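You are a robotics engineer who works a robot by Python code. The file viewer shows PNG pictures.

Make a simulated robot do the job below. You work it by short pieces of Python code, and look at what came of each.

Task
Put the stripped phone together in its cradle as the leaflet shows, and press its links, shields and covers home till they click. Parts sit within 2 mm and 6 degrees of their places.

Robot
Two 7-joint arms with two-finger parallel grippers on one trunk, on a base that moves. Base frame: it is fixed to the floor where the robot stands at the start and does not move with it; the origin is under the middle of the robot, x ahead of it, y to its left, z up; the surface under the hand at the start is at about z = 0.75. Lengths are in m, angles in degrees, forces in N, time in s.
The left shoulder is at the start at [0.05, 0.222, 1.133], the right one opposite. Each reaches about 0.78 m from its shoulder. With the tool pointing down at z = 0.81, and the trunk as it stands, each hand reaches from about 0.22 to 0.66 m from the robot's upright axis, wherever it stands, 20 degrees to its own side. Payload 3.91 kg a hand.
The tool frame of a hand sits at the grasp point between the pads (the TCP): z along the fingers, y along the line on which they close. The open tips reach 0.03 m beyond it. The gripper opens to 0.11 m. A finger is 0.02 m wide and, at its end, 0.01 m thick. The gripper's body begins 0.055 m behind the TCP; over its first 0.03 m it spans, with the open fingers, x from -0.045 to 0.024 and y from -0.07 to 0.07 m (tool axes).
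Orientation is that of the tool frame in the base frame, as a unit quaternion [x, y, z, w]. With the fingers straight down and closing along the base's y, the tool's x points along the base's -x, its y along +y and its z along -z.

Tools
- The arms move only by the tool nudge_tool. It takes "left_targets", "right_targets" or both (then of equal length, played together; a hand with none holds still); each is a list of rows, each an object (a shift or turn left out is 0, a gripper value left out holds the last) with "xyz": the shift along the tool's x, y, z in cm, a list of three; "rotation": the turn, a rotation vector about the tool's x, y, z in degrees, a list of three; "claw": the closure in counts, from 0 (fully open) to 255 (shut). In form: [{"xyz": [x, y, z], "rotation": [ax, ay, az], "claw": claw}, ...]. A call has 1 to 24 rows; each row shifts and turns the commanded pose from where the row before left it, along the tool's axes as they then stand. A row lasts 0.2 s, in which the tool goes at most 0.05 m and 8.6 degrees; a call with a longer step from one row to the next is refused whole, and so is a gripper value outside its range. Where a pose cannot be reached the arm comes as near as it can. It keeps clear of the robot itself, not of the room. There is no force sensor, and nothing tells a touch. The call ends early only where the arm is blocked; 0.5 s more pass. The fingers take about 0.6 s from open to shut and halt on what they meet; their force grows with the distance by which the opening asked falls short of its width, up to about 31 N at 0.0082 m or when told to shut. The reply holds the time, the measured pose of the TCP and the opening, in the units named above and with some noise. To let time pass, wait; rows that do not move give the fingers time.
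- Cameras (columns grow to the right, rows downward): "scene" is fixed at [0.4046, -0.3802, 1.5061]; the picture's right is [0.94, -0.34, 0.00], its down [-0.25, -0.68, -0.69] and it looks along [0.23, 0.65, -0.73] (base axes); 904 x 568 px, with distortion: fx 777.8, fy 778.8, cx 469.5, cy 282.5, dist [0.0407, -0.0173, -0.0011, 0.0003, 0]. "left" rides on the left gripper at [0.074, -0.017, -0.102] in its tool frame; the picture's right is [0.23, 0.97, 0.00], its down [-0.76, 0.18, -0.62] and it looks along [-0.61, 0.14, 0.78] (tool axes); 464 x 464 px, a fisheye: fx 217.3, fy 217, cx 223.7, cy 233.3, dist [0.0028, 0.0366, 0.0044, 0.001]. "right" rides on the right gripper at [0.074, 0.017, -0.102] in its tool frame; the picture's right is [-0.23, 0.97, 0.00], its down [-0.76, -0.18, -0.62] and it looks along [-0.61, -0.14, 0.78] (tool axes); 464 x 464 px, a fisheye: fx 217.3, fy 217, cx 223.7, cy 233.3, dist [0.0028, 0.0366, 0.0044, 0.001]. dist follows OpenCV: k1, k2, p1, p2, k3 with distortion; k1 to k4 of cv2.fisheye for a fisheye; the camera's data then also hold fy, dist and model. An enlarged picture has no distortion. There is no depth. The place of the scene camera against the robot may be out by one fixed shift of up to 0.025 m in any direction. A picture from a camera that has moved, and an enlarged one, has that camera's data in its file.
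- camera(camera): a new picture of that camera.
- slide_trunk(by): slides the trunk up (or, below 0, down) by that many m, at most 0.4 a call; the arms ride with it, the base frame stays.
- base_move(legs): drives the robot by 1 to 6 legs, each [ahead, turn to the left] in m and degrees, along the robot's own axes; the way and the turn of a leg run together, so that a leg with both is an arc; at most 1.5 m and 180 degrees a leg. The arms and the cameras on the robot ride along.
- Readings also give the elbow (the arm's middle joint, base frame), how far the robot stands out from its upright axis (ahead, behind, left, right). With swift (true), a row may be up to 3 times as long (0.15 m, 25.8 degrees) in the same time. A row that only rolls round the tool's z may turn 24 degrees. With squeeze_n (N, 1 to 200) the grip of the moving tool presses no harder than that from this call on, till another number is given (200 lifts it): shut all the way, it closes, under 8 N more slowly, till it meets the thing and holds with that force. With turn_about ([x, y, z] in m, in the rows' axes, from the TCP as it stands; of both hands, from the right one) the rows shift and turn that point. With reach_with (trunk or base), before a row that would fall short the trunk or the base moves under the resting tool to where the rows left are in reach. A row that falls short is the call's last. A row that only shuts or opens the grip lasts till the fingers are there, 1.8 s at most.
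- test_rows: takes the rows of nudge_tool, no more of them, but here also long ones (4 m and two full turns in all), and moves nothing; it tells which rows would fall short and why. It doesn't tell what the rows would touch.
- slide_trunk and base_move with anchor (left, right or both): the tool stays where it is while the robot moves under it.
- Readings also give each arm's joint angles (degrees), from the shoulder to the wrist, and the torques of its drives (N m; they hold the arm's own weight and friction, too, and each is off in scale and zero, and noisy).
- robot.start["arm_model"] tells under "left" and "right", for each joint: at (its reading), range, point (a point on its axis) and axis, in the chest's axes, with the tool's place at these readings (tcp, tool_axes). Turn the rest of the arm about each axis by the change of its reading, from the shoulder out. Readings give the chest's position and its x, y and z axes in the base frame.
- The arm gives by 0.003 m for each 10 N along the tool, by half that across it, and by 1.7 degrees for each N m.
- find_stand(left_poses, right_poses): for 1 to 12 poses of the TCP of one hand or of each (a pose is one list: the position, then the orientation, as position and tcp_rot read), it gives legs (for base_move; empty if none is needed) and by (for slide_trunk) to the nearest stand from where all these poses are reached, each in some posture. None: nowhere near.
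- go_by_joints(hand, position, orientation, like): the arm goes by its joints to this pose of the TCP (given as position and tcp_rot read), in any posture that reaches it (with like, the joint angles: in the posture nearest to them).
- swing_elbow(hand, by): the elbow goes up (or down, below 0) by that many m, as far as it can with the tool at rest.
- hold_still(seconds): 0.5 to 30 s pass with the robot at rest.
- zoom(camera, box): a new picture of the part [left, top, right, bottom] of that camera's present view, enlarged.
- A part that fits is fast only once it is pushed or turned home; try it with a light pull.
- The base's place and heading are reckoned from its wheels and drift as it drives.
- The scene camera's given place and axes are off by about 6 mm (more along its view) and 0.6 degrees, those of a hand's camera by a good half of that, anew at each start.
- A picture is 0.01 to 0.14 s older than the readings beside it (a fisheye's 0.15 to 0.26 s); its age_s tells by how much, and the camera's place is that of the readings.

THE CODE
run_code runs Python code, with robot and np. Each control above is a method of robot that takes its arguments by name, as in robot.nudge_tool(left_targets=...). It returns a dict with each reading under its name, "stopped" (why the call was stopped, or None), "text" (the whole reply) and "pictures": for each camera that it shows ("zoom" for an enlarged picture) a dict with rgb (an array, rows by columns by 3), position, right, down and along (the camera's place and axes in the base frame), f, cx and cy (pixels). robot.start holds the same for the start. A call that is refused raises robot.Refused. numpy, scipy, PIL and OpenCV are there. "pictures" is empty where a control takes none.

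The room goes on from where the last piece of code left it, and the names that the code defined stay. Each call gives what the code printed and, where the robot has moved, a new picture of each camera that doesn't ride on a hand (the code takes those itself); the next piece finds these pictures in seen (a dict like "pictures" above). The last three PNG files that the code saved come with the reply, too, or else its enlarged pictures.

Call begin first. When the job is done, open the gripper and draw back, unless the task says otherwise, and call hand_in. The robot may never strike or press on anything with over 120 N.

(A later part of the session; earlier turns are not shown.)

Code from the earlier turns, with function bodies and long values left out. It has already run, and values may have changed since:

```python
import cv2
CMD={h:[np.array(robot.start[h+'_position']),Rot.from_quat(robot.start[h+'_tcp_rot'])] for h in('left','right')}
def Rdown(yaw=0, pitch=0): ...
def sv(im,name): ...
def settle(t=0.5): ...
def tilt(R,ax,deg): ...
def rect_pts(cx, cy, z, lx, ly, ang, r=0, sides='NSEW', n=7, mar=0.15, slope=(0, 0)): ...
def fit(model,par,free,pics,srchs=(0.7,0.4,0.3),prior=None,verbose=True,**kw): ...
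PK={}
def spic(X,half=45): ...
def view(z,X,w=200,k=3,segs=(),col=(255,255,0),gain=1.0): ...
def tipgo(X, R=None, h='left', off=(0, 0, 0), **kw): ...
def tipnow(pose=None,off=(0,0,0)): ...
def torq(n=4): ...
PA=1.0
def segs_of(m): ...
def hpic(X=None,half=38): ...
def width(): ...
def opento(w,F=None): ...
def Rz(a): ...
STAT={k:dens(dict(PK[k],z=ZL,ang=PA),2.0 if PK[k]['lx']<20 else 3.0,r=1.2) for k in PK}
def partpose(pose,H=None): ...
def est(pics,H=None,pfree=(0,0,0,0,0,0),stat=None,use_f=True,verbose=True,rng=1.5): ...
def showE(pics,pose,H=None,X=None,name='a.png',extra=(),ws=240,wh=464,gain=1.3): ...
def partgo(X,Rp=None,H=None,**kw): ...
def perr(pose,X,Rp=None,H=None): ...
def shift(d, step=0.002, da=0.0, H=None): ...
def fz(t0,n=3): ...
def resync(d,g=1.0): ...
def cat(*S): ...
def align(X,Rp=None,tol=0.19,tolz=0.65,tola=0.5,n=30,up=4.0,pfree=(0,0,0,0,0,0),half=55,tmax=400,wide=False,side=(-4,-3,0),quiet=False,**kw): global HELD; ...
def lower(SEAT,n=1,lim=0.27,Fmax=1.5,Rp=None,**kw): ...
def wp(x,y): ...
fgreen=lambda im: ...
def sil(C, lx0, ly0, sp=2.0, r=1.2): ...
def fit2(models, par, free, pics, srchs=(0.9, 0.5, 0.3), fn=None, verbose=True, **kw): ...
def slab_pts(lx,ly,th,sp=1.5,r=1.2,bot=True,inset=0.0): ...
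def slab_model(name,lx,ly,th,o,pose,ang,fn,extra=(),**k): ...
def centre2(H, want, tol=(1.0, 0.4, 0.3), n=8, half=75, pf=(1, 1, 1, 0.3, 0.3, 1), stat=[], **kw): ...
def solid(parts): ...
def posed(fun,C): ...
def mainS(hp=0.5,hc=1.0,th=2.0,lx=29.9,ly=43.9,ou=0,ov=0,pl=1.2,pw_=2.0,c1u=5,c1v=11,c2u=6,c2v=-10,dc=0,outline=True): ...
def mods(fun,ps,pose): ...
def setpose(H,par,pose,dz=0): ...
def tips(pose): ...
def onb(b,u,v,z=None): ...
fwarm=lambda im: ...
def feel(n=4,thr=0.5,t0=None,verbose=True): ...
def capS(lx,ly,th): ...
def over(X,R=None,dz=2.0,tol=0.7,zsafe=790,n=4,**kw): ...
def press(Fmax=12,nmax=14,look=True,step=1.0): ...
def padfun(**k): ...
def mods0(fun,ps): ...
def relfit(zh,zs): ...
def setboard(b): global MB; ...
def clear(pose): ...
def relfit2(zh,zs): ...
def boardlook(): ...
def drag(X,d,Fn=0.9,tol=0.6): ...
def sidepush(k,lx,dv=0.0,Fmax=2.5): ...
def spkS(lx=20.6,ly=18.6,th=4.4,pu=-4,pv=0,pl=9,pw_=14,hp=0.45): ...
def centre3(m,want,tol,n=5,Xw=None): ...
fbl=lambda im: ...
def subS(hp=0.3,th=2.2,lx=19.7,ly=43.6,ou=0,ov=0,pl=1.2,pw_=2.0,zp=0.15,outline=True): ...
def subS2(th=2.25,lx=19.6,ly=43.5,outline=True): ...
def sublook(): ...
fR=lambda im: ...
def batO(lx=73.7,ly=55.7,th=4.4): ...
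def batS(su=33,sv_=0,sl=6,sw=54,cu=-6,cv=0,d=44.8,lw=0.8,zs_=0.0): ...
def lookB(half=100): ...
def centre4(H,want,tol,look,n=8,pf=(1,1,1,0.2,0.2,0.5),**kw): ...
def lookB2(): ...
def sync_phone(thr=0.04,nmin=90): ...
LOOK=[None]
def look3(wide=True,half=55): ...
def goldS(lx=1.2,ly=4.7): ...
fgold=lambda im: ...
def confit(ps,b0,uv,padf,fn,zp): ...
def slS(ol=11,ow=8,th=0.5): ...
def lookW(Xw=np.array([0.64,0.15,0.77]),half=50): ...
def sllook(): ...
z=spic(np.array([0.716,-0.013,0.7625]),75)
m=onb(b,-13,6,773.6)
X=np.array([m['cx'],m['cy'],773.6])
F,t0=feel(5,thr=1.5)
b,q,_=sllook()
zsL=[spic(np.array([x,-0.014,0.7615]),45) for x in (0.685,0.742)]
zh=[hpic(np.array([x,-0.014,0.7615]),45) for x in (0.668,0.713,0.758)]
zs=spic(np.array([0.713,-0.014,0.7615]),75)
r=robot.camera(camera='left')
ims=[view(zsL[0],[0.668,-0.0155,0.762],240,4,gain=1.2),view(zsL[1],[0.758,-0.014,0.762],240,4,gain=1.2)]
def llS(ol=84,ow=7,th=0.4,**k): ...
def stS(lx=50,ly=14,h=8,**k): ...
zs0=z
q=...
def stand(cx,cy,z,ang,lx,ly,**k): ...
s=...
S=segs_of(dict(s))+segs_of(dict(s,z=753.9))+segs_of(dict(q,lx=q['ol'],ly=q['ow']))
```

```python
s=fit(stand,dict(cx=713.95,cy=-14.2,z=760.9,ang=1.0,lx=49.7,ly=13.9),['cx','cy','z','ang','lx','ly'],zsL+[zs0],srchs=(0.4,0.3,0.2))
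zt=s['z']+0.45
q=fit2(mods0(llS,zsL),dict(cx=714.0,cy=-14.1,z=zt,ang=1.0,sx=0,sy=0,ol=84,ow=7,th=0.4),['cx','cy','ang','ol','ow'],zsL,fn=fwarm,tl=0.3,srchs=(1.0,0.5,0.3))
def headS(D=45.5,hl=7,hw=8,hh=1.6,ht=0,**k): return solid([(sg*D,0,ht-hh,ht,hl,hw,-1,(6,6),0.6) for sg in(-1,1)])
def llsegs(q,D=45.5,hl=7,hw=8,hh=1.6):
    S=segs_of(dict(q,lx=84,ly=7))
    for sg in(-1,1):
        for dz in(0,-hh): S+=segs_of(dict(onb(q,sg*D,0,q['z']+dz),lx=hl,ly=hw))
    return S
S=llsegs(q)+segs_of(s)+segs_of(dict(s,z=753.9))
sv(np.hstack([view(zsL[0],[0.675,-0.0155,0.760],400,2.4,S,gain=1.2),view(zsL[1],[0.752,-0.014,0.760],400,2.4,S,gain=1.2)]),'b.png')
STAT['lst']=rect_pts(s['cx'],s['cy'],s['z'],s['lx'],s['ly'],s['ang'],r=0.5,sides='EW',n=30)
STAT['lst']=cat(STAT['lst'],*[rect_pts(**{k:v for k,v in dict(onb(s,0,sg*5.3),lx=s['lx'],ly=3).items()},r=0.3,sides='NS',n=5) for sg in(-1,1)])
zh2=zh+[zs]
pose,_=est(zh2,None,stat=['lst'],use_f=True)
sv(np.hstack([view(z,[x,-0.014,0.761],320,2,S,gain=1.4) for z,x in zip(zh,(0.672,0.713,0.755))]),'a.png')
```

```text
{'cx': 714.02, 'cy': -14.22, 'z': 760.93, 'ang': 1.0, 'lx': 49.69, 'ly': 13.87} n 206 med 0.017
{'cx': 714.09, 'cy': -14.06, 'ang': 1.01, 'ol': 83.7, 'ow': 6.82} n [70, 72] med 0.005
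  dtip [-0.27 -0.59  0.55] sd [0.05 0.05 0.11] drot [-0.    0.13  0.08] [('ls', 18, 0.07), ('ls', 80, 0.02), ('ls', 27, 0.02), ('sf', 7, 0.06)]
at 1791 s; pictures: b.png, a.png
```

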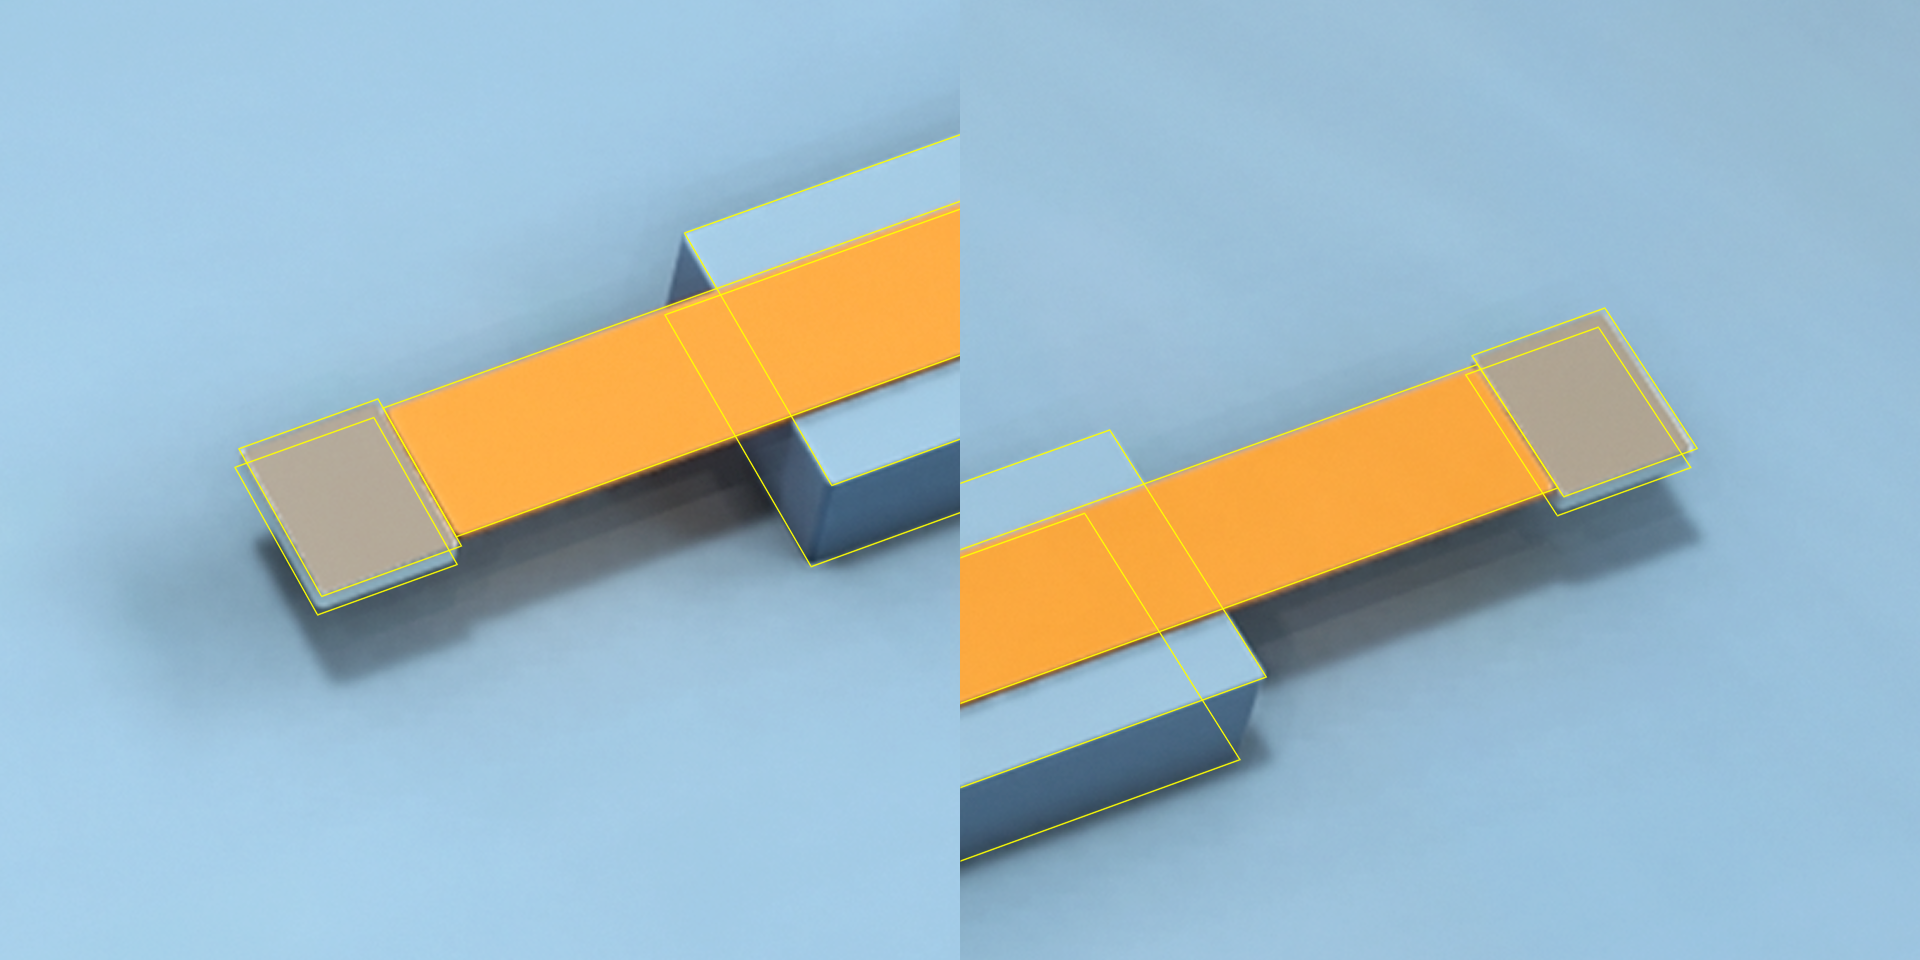

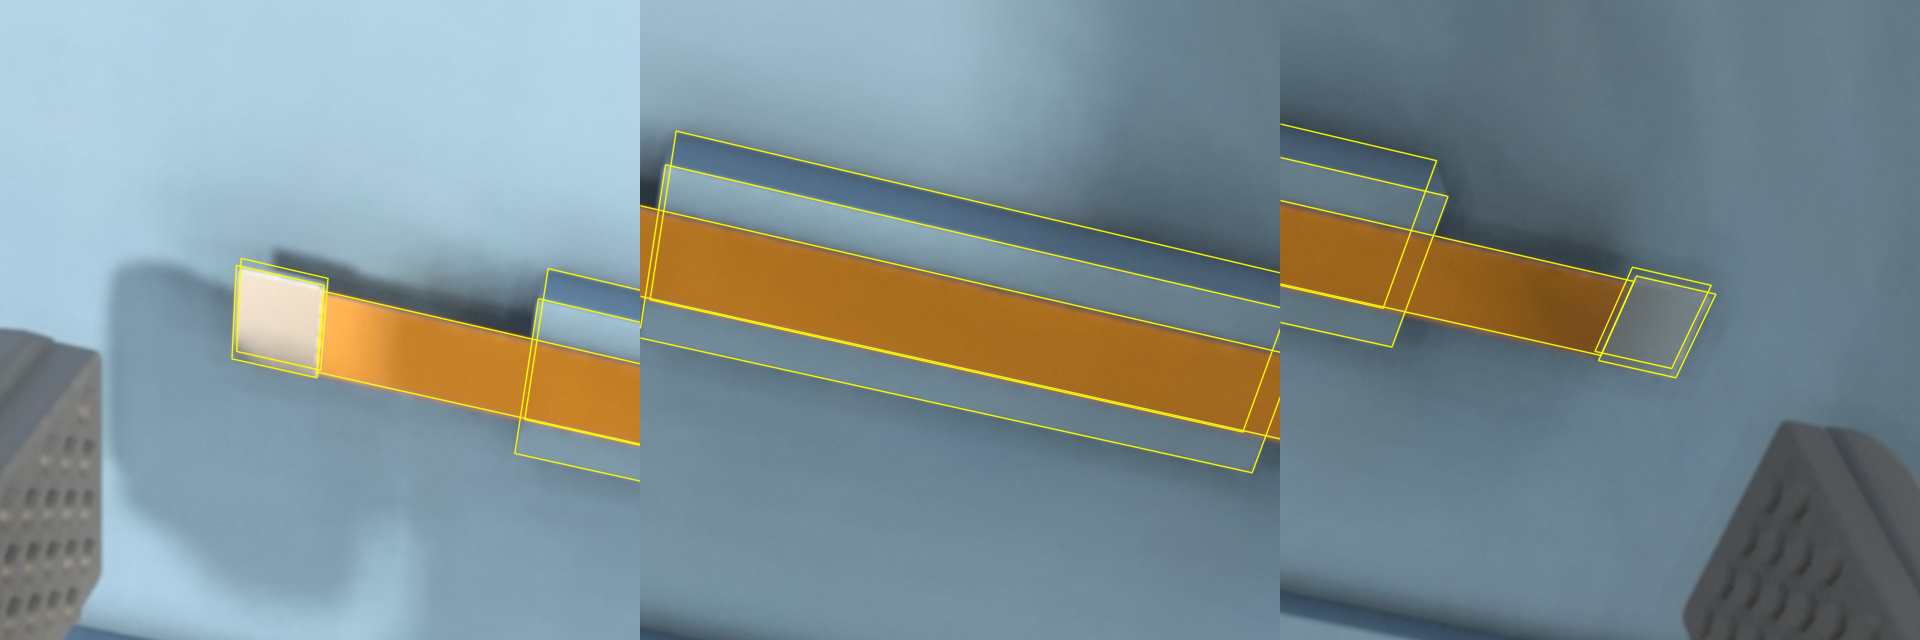

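```python
LLc=np.array([714.05,-14.12,761.4])
P_,N_,T_,Fv=llS(ol=83.7,ow=6.85,th=0.45)
q0=dict(cx=0,cy=0,z=0,ang=0)
HL=dict(name='long',pts=(P_,N_,T_),face=Fv,fn=fwarm,segs=llsegs(q0),h=1.6,boxes=[([0,0,-0.25],[42,3.5,0.25]),([45.5,0,-0.8],[3.5,4,0.8]),([-45.5,0,-0.8],[3.5,4,0.8])])
resync(tipnow(pose)-tipnow(),0.8)
def lookL():
    X=tipnow()/1000; U=CMD['left'][1]
    return [hpic(X+U.apply([0.005,0.03,0.002]),65),spic(X+U.apply([-0.005,0,0.003]),75),hpic(X+U.apply([0.005,-0.03,0.002]),65)]
opento(103,10)
tipgo(LLc+[0,5,8],Rdown(-89),step=0.005); tipgo(LLc+[0,5,3],step=0.002); settle()
R=CMD['left'][1]; HL=dict(HL,t=R.inv().apply(LLc-tipnow()),R=R.inv()*Rz(1.0))
pics,pose,HL=centre4(HL,(-5,0,3),(0.8,0.4,0.6),lookL,n=5,pf=(0.3,0.3,0.3,0.1,0.1,0.2),stat=['lst'],use_f=True)
showE(pics,pose,HL,ws=600,name='a.png'); print(width())
```

```text
0 in tool [-5.35 -0.5   2.61] part [714.03 -14.23 761.62] rel [0.12 0.01 0.99] tool [  0.06   0.1  -88.89] {'ls': 67, 'lp': 65, 'sf': 7, 'sp': 60}
1 in tool [-4.47 -0.06  3.15] part [714.03 -14.23 761.63] rel [0.16 0.01 1.  ] tool [  0.06   0.12 -88.87] {'ls': 67, 'lp': 65, 'sf': 7, 'sp': 59}
103.3
at 1798 s; pictures: scene, a.png
```

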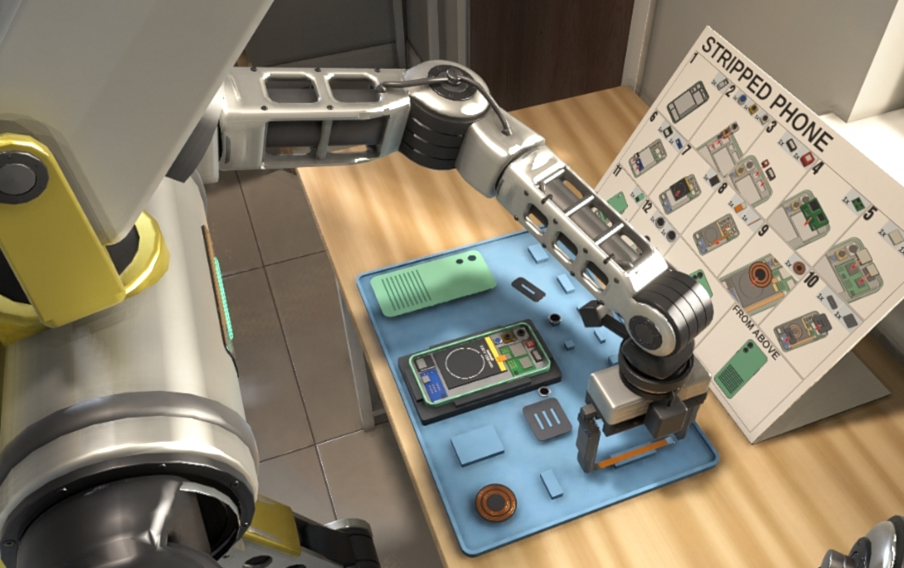

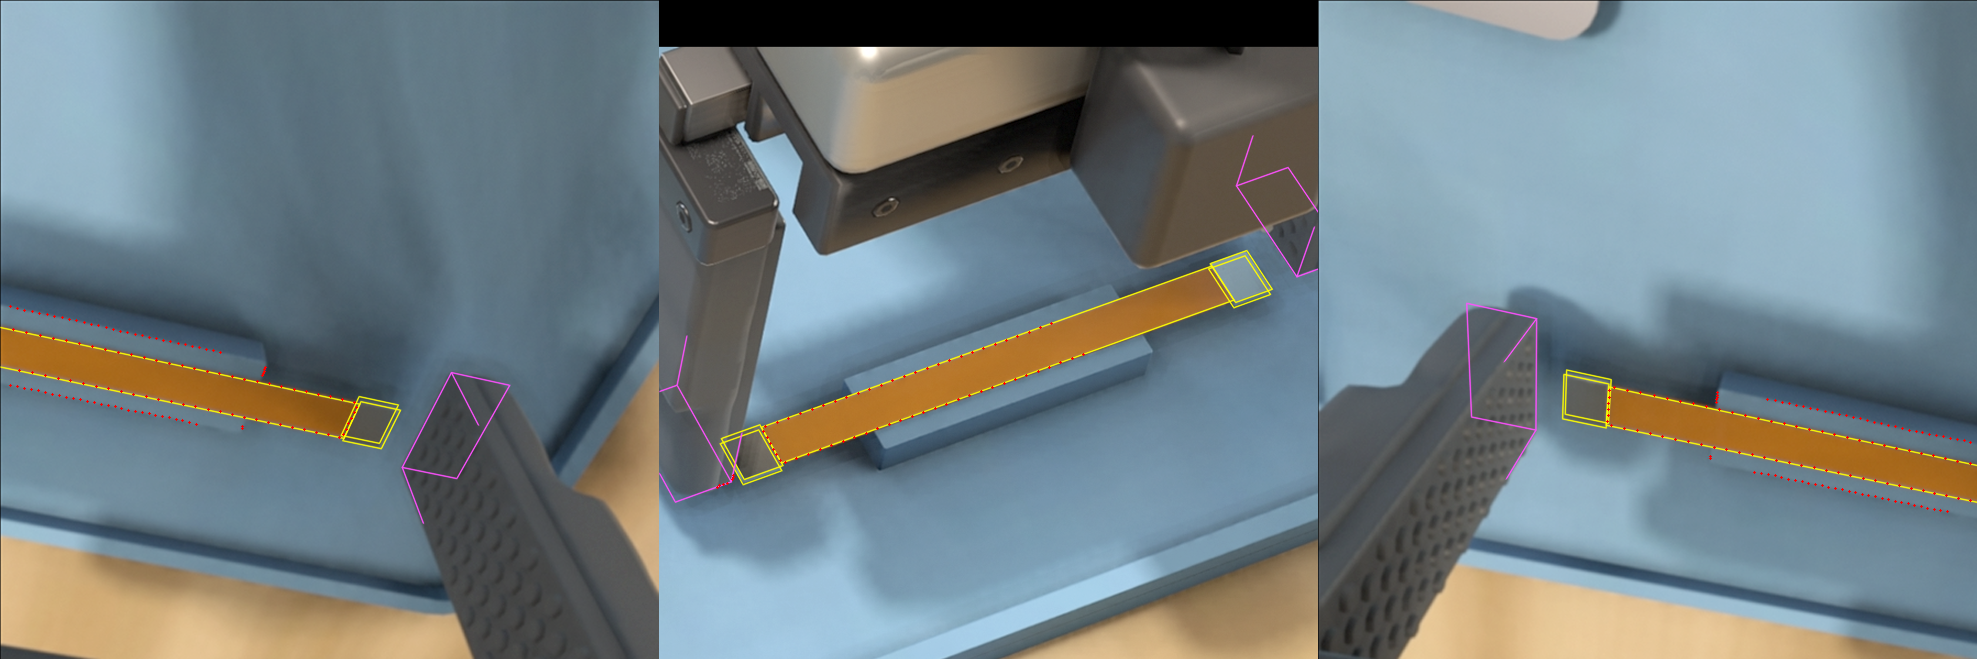

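```python
c,_=partpose(pose,HL); t0,_=torq(3)
for i in range(5): shift([0,0,-0.95])
print(fz(t0,2).round(1))
HL=dict(HL,t=CMD['left'][1].inv().apply(c-tipnow()))
pics=lookL(); pose,HL=est(pics,HL,(0.3,0.3,0.3,0.1,0.1,0.2),stat=['lst'],use_f=True); print(partpose(pose,HL)[0])
if -2.4<HL['t'][2]<-0.9 and abs(HL['t'][1])<0.6:
    opento(98.5,1); print(width()); opento(93.5,1); settle(); print(width())
    pics=lookL(); pose,HL=est(pics,HL,(0.4,0.4,0.4,0.3,2,0.5),stat=['lst'],use_f=True); c,Rp=partpose(pose,HL); print(c,np.degrees(Rp.as_rotvec()))
showE(pics,pose,HL,ws=600,name='a.png')
```

```text
[-0.   0.1  0.2]
  dtip [-0.09  0.32  0.03] sd [0.05 0.05 0.09] drot [0.08 0.05 0.1 ] [('ls', 63, 0.04), ('lp', 61, 0.05), ('sf', 7, 0.07), ('sp', 56, 0.02), ('ls', 66, 0.05), ('lp', 63, 0.05)]
  part in tool [-5.01  0.05 -1.39] dR [-0.03  0.03 -0.01] sd [0.05 0.05 0.09 0.08 0.1  0.05]
[714.05 -14.22 761.62]
98.8
97.9
  dtip [-0.13  0.41  0.09] sd [0.05 0.06 0.1 ] drot [0.07 0.07 0.09] [('ls', 63, 0.04), ('lp', 60, 0.03), ('sf', 7, 0.04), ('sp', 56, 0.04), ('ls', 66, 0.05), ('lp', 63, 0.02)]
  part in tool [-5.1   0.02 -1.33] dR [-0.03  0.97  0.  ] sd [0.06 0.05 0.1  0.12 0.45 0.07]
[713.98 -14.23 761.64] [ 1.14 -0.    0.97]
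at 1809 s; pictures: scene, a.png
```

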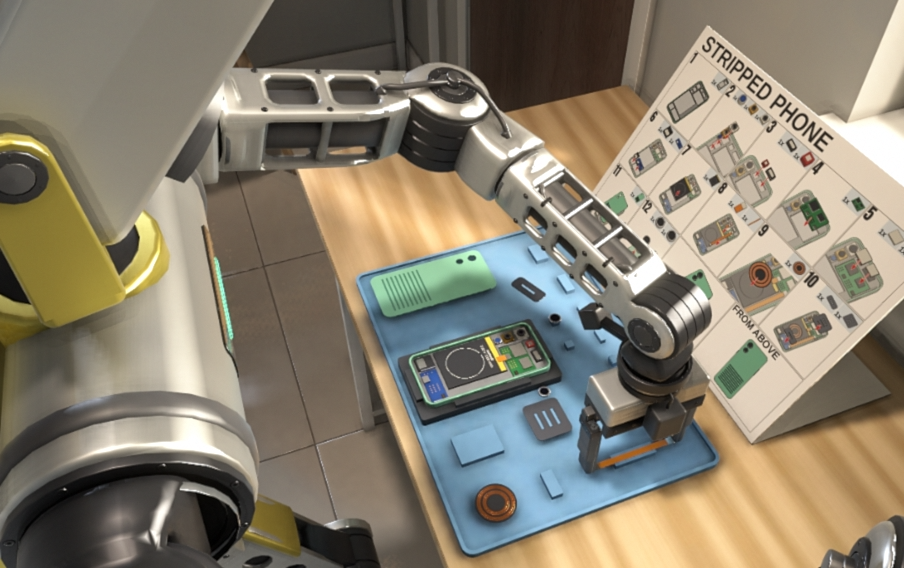

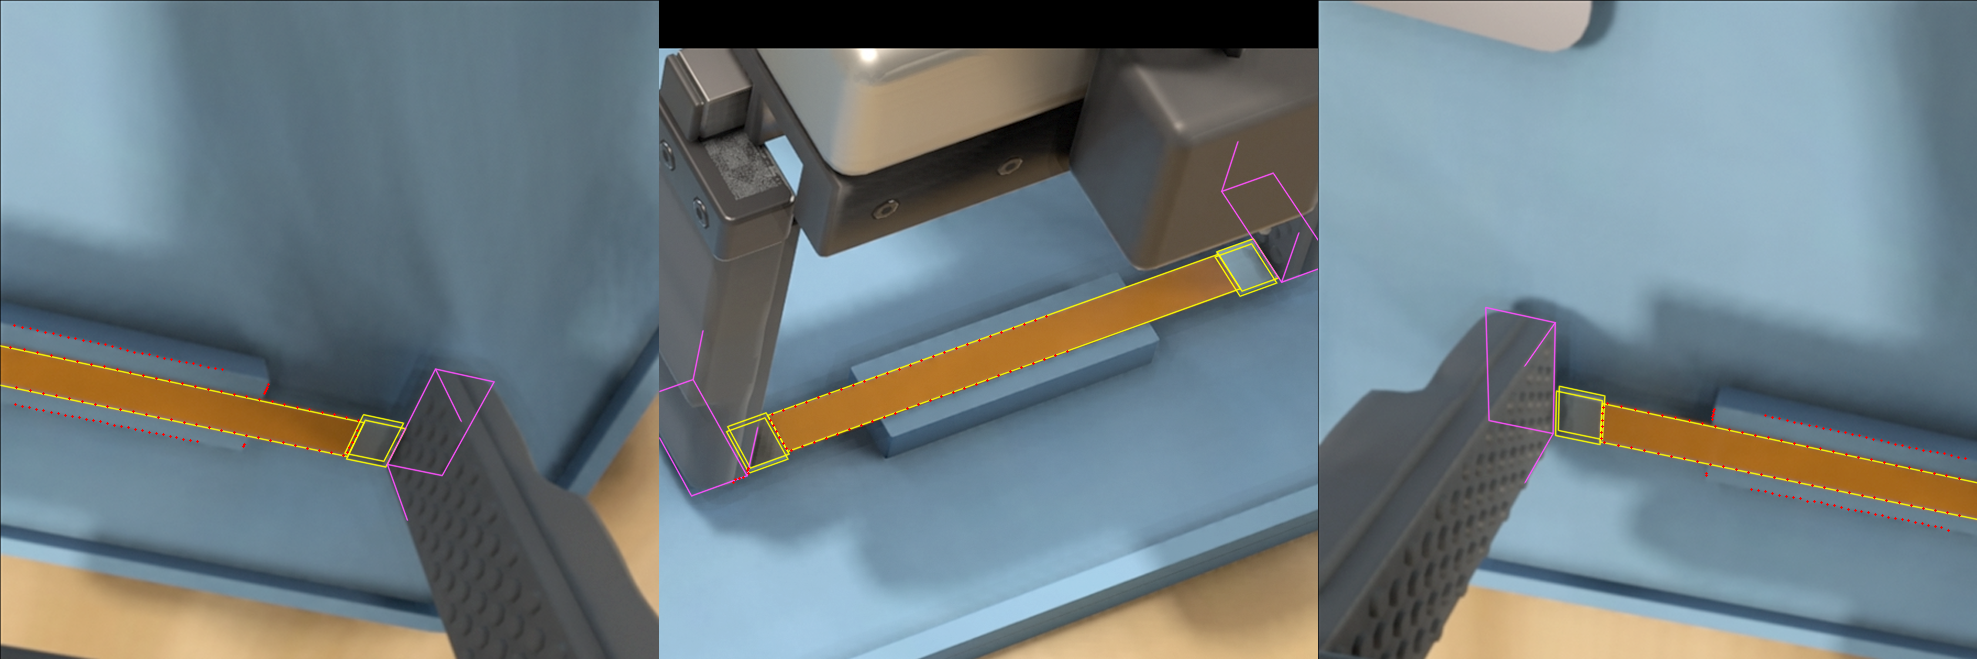

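```python
shift([0,0,2.0],0.001); settle()
pics=lookL(); pose,HL=est(pics,HL,(0.4,0.4,0.6,0.5,2,0.5),stat=['lst'],use_f=True); c,Rp=partpose(pose,HL); print(c,np.degrees(Rp.as_rotvec()),width())
if c[2]>762.8:
    shift([0,0,5.0],0.002); settle(2)
    pics=lookL(); pose,HL=est(pics,HL,(0.4,0.4,0.6,0.5,2,0.5),stat=['lst'],use_f=True); c,Rp=partpose(pose,HL); print(c,np.degrees(Rp.as_rotvec()),width())
showE(pics,pose,HL,ws=600,name='a.png')
```

```text
dtip [-0.04  0.37  0.18] sd [0.06 0.06 0.11] drot [ 0.02 -0.01  0.02] [('ls', 42, 0.04), ('lp', 61, 0.02), ('sf', 7, 0.06), ('sp', 56, 0.01), ('ls', 46, 0.05), ('lp', 63, 0.02)]
  part in tool [-5.07 -0.04 -1.33] dR [-0.08 -0.89 -0.04] sd [0.06 0.05 0.11 0.12 0.42 0.07]
[714.   -14.23 763.73] [ 0.2  -0.17  0.94] 97.9
  dtip [-0.2   0.18  0.07] sd [0.05 0.06 0.12] drot [-0.02 -0.07 -0.05] [('ls', 32, 0.05), ('lp', 61, 0.02), ('sf', 6, 0.04), ('sp', 57, 0.01), ('ls', 33, 0.06), ('lp', 63, 0.02)]
  part in tool [-5.07 -0.04 -1.35] dR [-0.05  0.47 -0.02] sd [0.06 0.06 0.11 0.12 0.42 0.07]
[713.84 -14.42 768.64] [ 0.64 -0.28  0.89] 97.9
at 1813 s; pictures: scene, a.png
```

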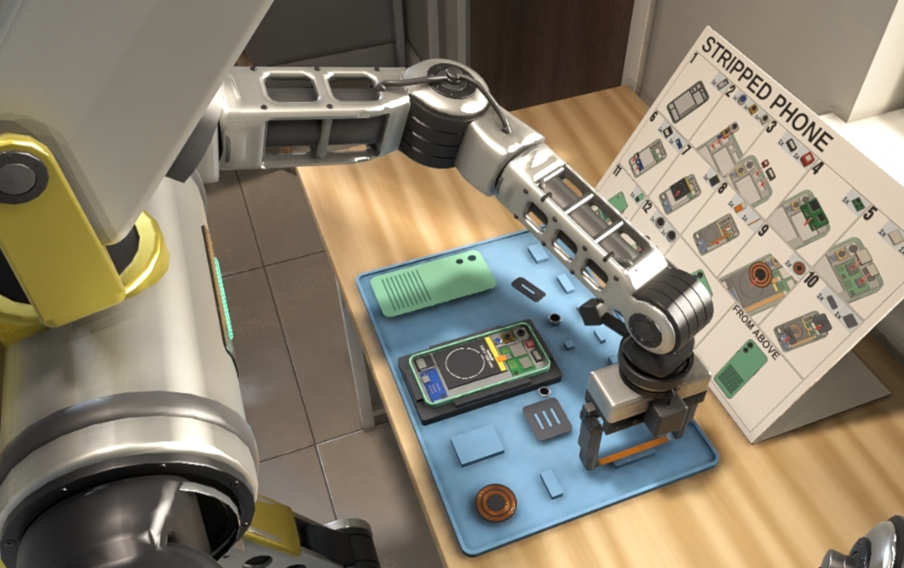

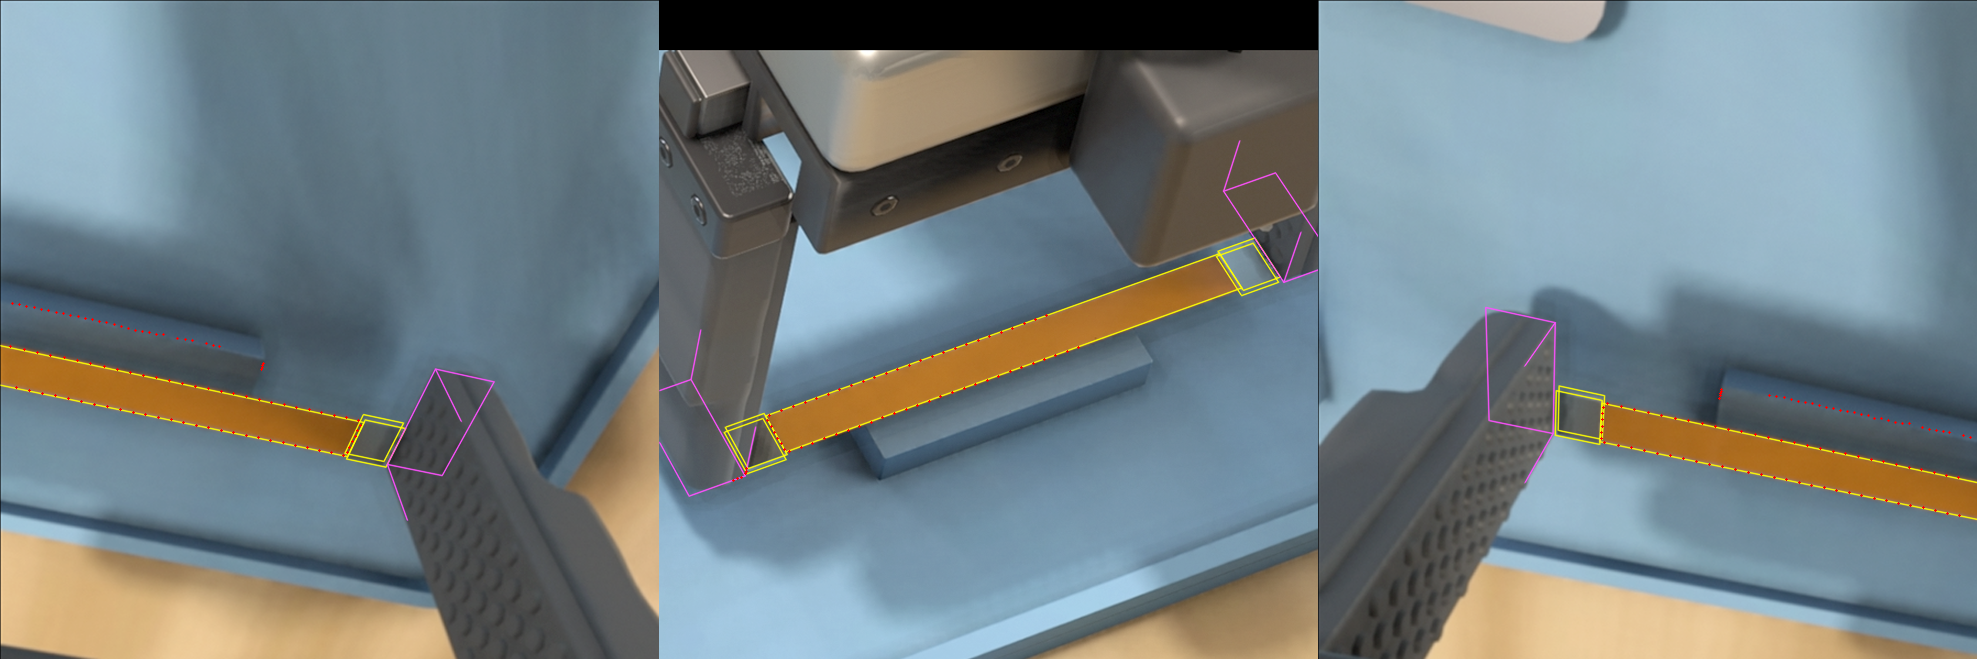

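```python
c1=onb(b,-10,-18.4); c2=onb(PK['SB'],5,-18.4)
d=np.array([c1['cx']-c2['cx'],c1['cy']-c2['cy']]); print(c1,c2,np.linalg.norm(d),np.degrees(np.arctan2(d[1],d[0])))
SEAT=np.array([(c1['cx']+c2['cx'])/2,(c1['cy']+c2['cy'])/2,773.4]); print(SEAT,wp(*SEAT[:2]))
HL['R']=Rdown(-89).inv()*Rz(0.92); HELD=HL; STAT.pop('lst')
shift([0,0,22.0],0.005)
partgo(SEAT+[0,0,17],Rz(PA),step=0.012); partgo(SEAT+[0,0,7],Rz(PA),step=0.003); settle()
def lookL():
    X=tipnow()/1000; U=CMD['left'][1]
    return [hpic(X+U.apply([0.018,0.03,0.002]),80),spic(X+U.apply([-0.005,0,0.003]),75),hpic(X+U.apply([0.018,-0.03,0.002]),80)]
LOOK[0]=lookL
pics=lookL(); pose,h=est(pics,HELD,(0.2,0.2,0.3,0.2,0.5,0.3),use_f=False,rng=2.0); print(perr(pose,SEAT,Rz(PA),h),width())
showE(pics,pose,h,ws=600,name='a.png')
```

```text
{'cx': np.float64(633.173804907853), 'cy': np.float64(124.06809344333584), 'z': np.float64(771.098991185613), 'ang': np.float64(1.0780970443057836)} {'cx': np.float64(542.1529545384234), 'cy': np.float64(122.21972698498931), 'z': 770.7, 'ang': np.float64(1.2765891484471072)} 91.03961588527508 1.1633493076269403
[587.66 123.14 773.4 ] [-10.41 -28.01]
  dtip [ 0.29  1.09 -0.91] sd [0.02 0.01 0.03] drot [0.16 0.06 0.07] [('ls', 355, 0.07), ('lp', 67, 0.03), ('sp', 92, 0.02), ('ls', 259, 0.09), ('lp', 80, 0.03)]
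  part in tool [-5.05 -0.11 -1.44] dR [-0.03 -0.13  0.09] sd [0.02 0.04 0.03 0.05 0.29 0.03]
(array([0.18, 1.08, 6.16]), array([ 0.05,  0.02, -0.01])) 97.9
at 1820 s; pictures: scene, a.png
```

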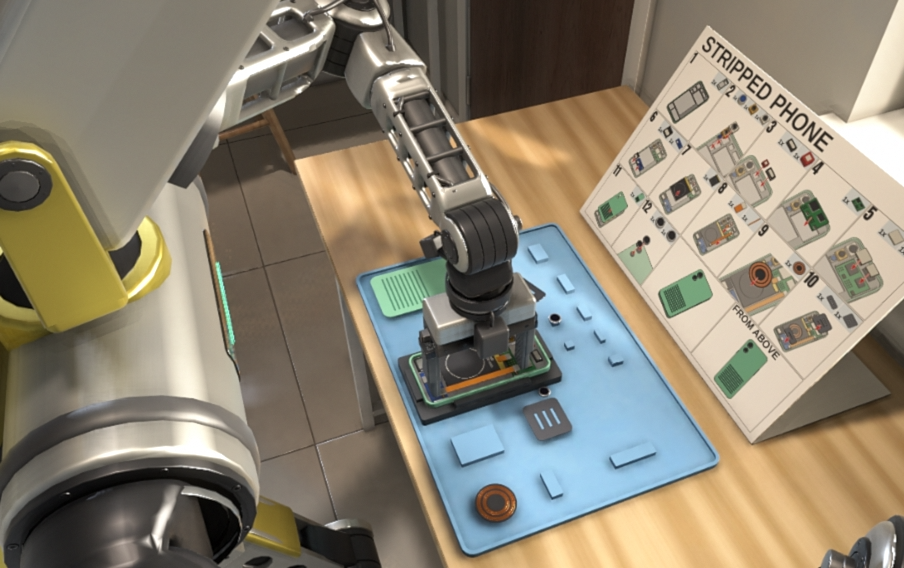

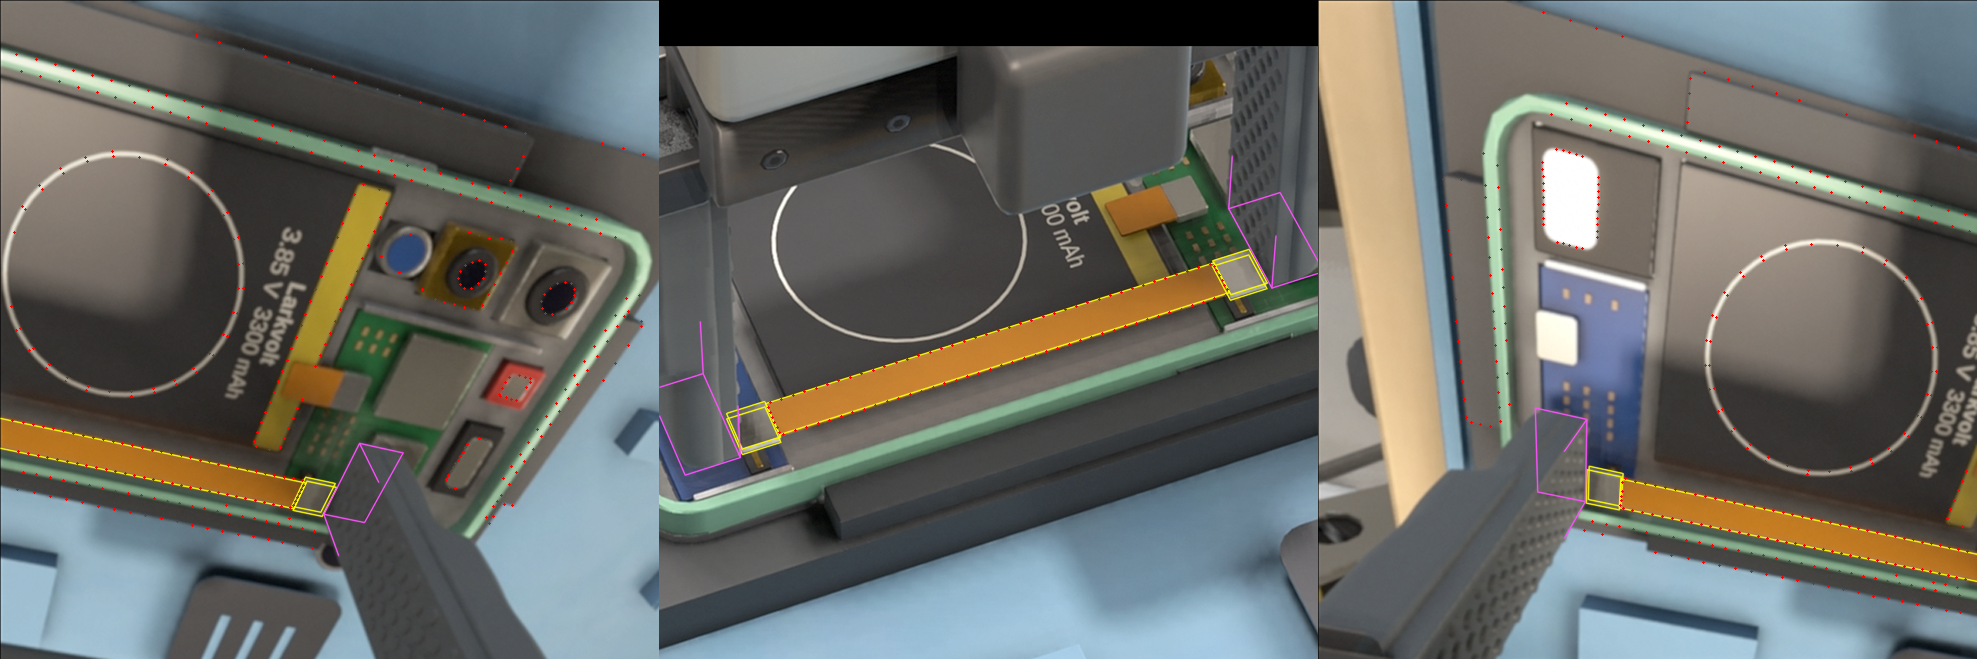

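```python
HELD=h; resync(tipnow(pose)-tipnow(),0.8)
Rs=Rz(1.12)
partgo(SEAT+[0,0,4.2],Rs,step=0.002)
pics,pose,ok=align(SEAT+[0,0,4.2],Rs,tol=0.27,tola=0.3,n=14,up=3.0)
if ok:
    good,F,pics,pose=lower(SEAT,2,lim=0.4,Fmax=0.8,Rp=Rs)
showE(pics,pose,HELD,ws=600,name='a.png')
```

```text
dtip [-0.04  0.19 -0.5 ] sd [0.02 0.01 0.02] drot [ 0.02  0.03 -0.13] [('ls', 349, 0.07), ('lp', 67, 0.09), ('sp', 92, 0.02), ('ls', 254, 0.1), ('lp', 79, 0.08)]
0: 0.00 0.21 -0.45 a-0.1 OK dt [-0.03  0.15 -0.4 ] tilt [ 0.01 -0.  ] 9
err [0.   0.23 2.82] [ 0.01 -0.01 -0.13]
F [0.  0.  0.1]
err [-0.09 -0.23  2.37] [-0.05 -0.02 -0.13]
F [-0.   0.   0.1]
at 1827 s; pictures: scene, a.png
```

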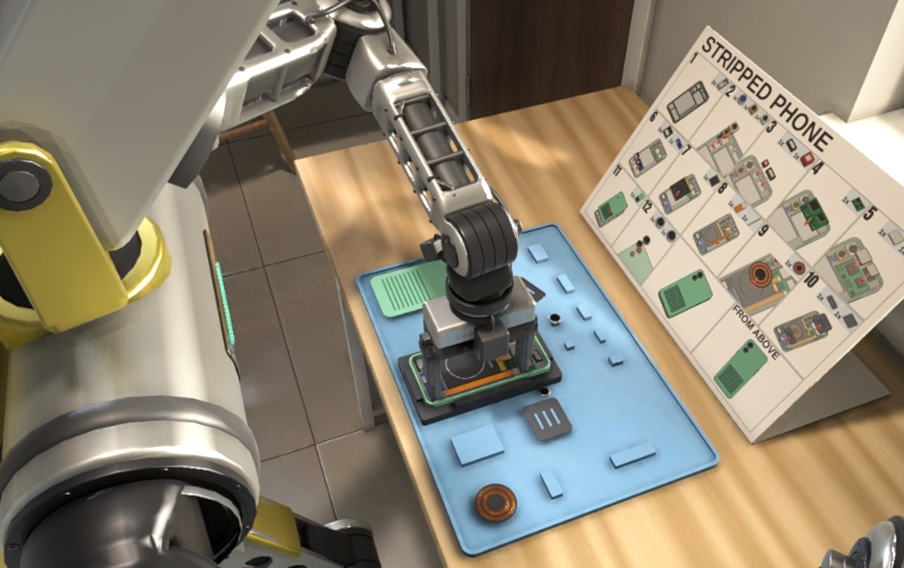

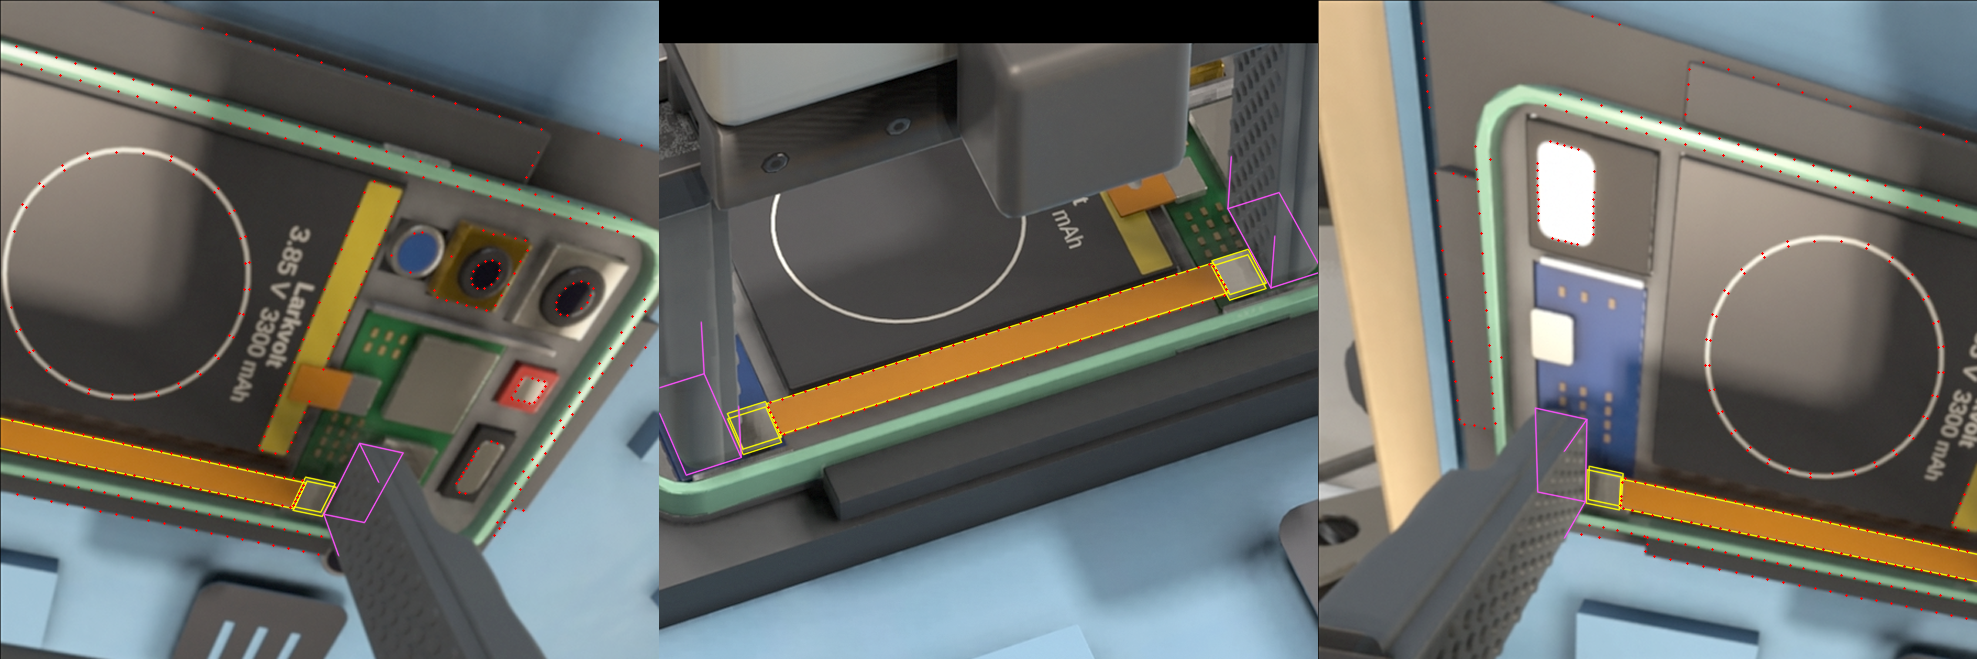

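```python
opento(101.8,1); settle(); print(width())
shift([0,0,4.0],0.002); shift([0,0,12.0],0.005); settle()
def lllook():
    X=SEAT/1000
    ps=[hpic(X+[0.03,0.015,0],80),spic(X,75),hpic(X+[-0.03,0.015,0],80)]
    pose,_=est(ps,None,use_f=False,rng=2.0); resync(tipnow(pose)-tipnow(),0.8)
    f=lambda **k:llS(ol=83.7,ow=6.85,th=0.45)
    q=fit2(mods(f,ps,pose),dict(cx=SEAT[0],cy=SEAT[1],z=773.6,ang=1.1,sx=0,sy=0),['cx','cy','z','ang','sx','sy'],ps,fn=fwarm,tl=0.3,srchs=(1.0,0.5,0.3))
    print('  ends z',q['z']+np.array([-45.5,45.5])*np.radians(q['sx']),'off',Rz(-PA).apply(np.array([q['cx'],q['cy'],q['z']])-SEAT).round(2))
    S=llsegs(q)
    sv(np.hstack([view(ps[2],X+[-0.04,0,0],220,3,S,gain=1.3),view(ps[1],X,660,1,S,gain=1.3),view(ps[0],X+[0.04,0,0],220,3,S,gain=1.3)]),'a.png')
    return q,ps
HELD=None
q,ps=lllook()
```

```text
101.4
  dtip [-0.45 -0.32 -0.09] sd [0.03 0.02 0.04] drot [-0.03 -0.04 -0.09] [('ls', 363, 0.06), ('ls', 247, 0.08)]
{'cx': 587.59, 'cy': 122.95, 'z': 773.13, 'ang': 1.01, 'sx': 0.03, 'sy': -1.79} n [76, 92, 90] med 0.027
  ends z [773.11 773.16] off [-0.08 -0.2  -0.27]
at 1832 s; pictures: scene, a.png
```

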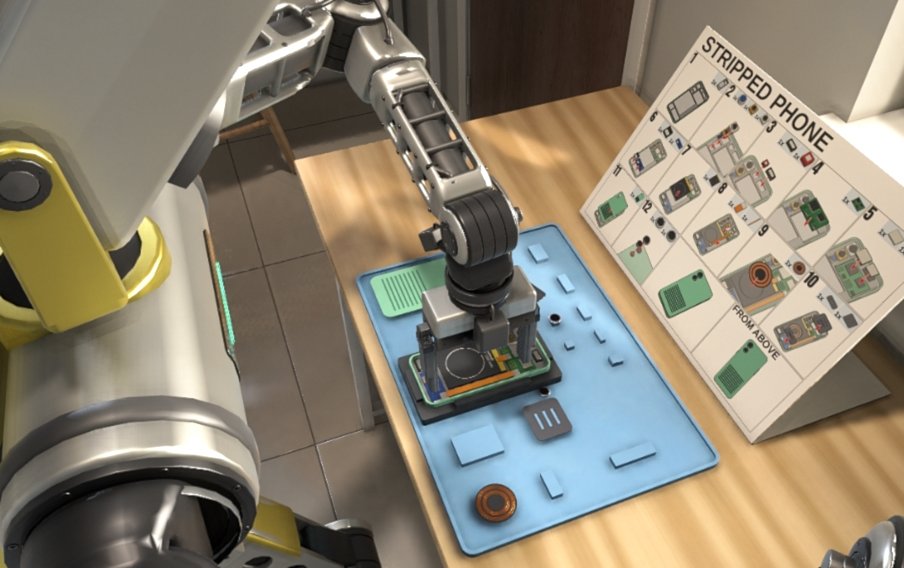

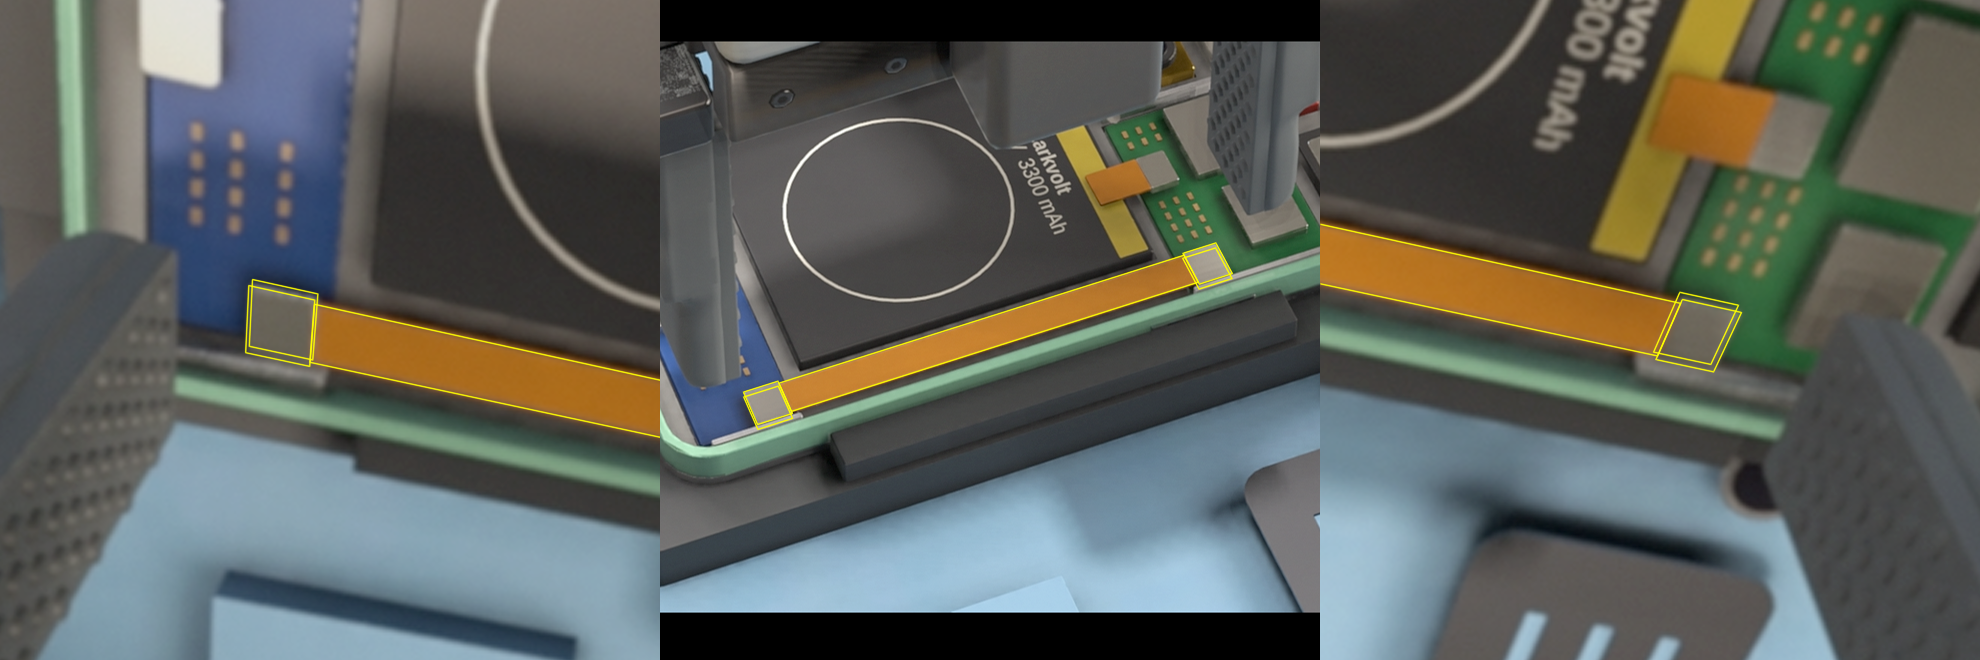

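```python
LOOK[0]=None; LL=dict(q)
shift([0,0,6.0],0.006); opento(0,10)
def cornerpress(Xc,sx,sy,Fmax=14,tx=7,ty=3):
    # sx,sy: which corner (base x, y) is lowest
    R=tilt(tilt(Rdown(PA-90),'x',-sy*tx),'y',sx*ty); off=np.array([sy*10.0,sx*9.8,0])
    Xt=np.array(Xc)-R.apply(off)
    pics,pose=over(Xt,R,dz=1.8,tol=0.6,zsafe=792)
    print('corner',tipnow(pose,off)-Xc)
    showE(pics[:2],pose,None,X=Xc,ws=300,name='b.png')
    log,t0,z0=press(Fmax,look=False)
    settle(1.0); shift([0,0,z0-tipnow()[2]],0.002); shift([0,0,8],0.004)
h1=onb(LL,45.5,0); 
cornerpress([h1['cx'],h1['cy']+0.3,773.15],1,-1)
```

```text
dtip [ 0.22 -0.21  0.35] sd [0.02 0.01 0.04] drot [ 0.09 -0.17 -0.08] [('ls', 121, 0.06), ('ls', 402, 0.06)]
over err [ 0.17 -0.25  0.36]
corner [ 0.16 -0.26  2.17]
cmd 775.9 F [ 0.1  0.1 -0.2] tip nan
cmd 774.9 F [ 0.   0.1 -0.4] tip nan
cmd 773.9 F [0.4 0.2 0.4] tip nan
cmd 772.9 F [-0.3  0.4  2.5] tip nan
cmd 771.9 F [-0.5  0.9  4.8] tip nan
cmd 770.9 F [-1.1  1.3  7.2] tip nan
cmd 769.9 F [-1.6  1.7  9.6] tip nan
cmd 768.9 F [-2.   2.2 11.9] tip nan
cmd 767.9 F [-3.   1.1 14.2] tip nan
at 1860 s; pictures: scene, b.png
```

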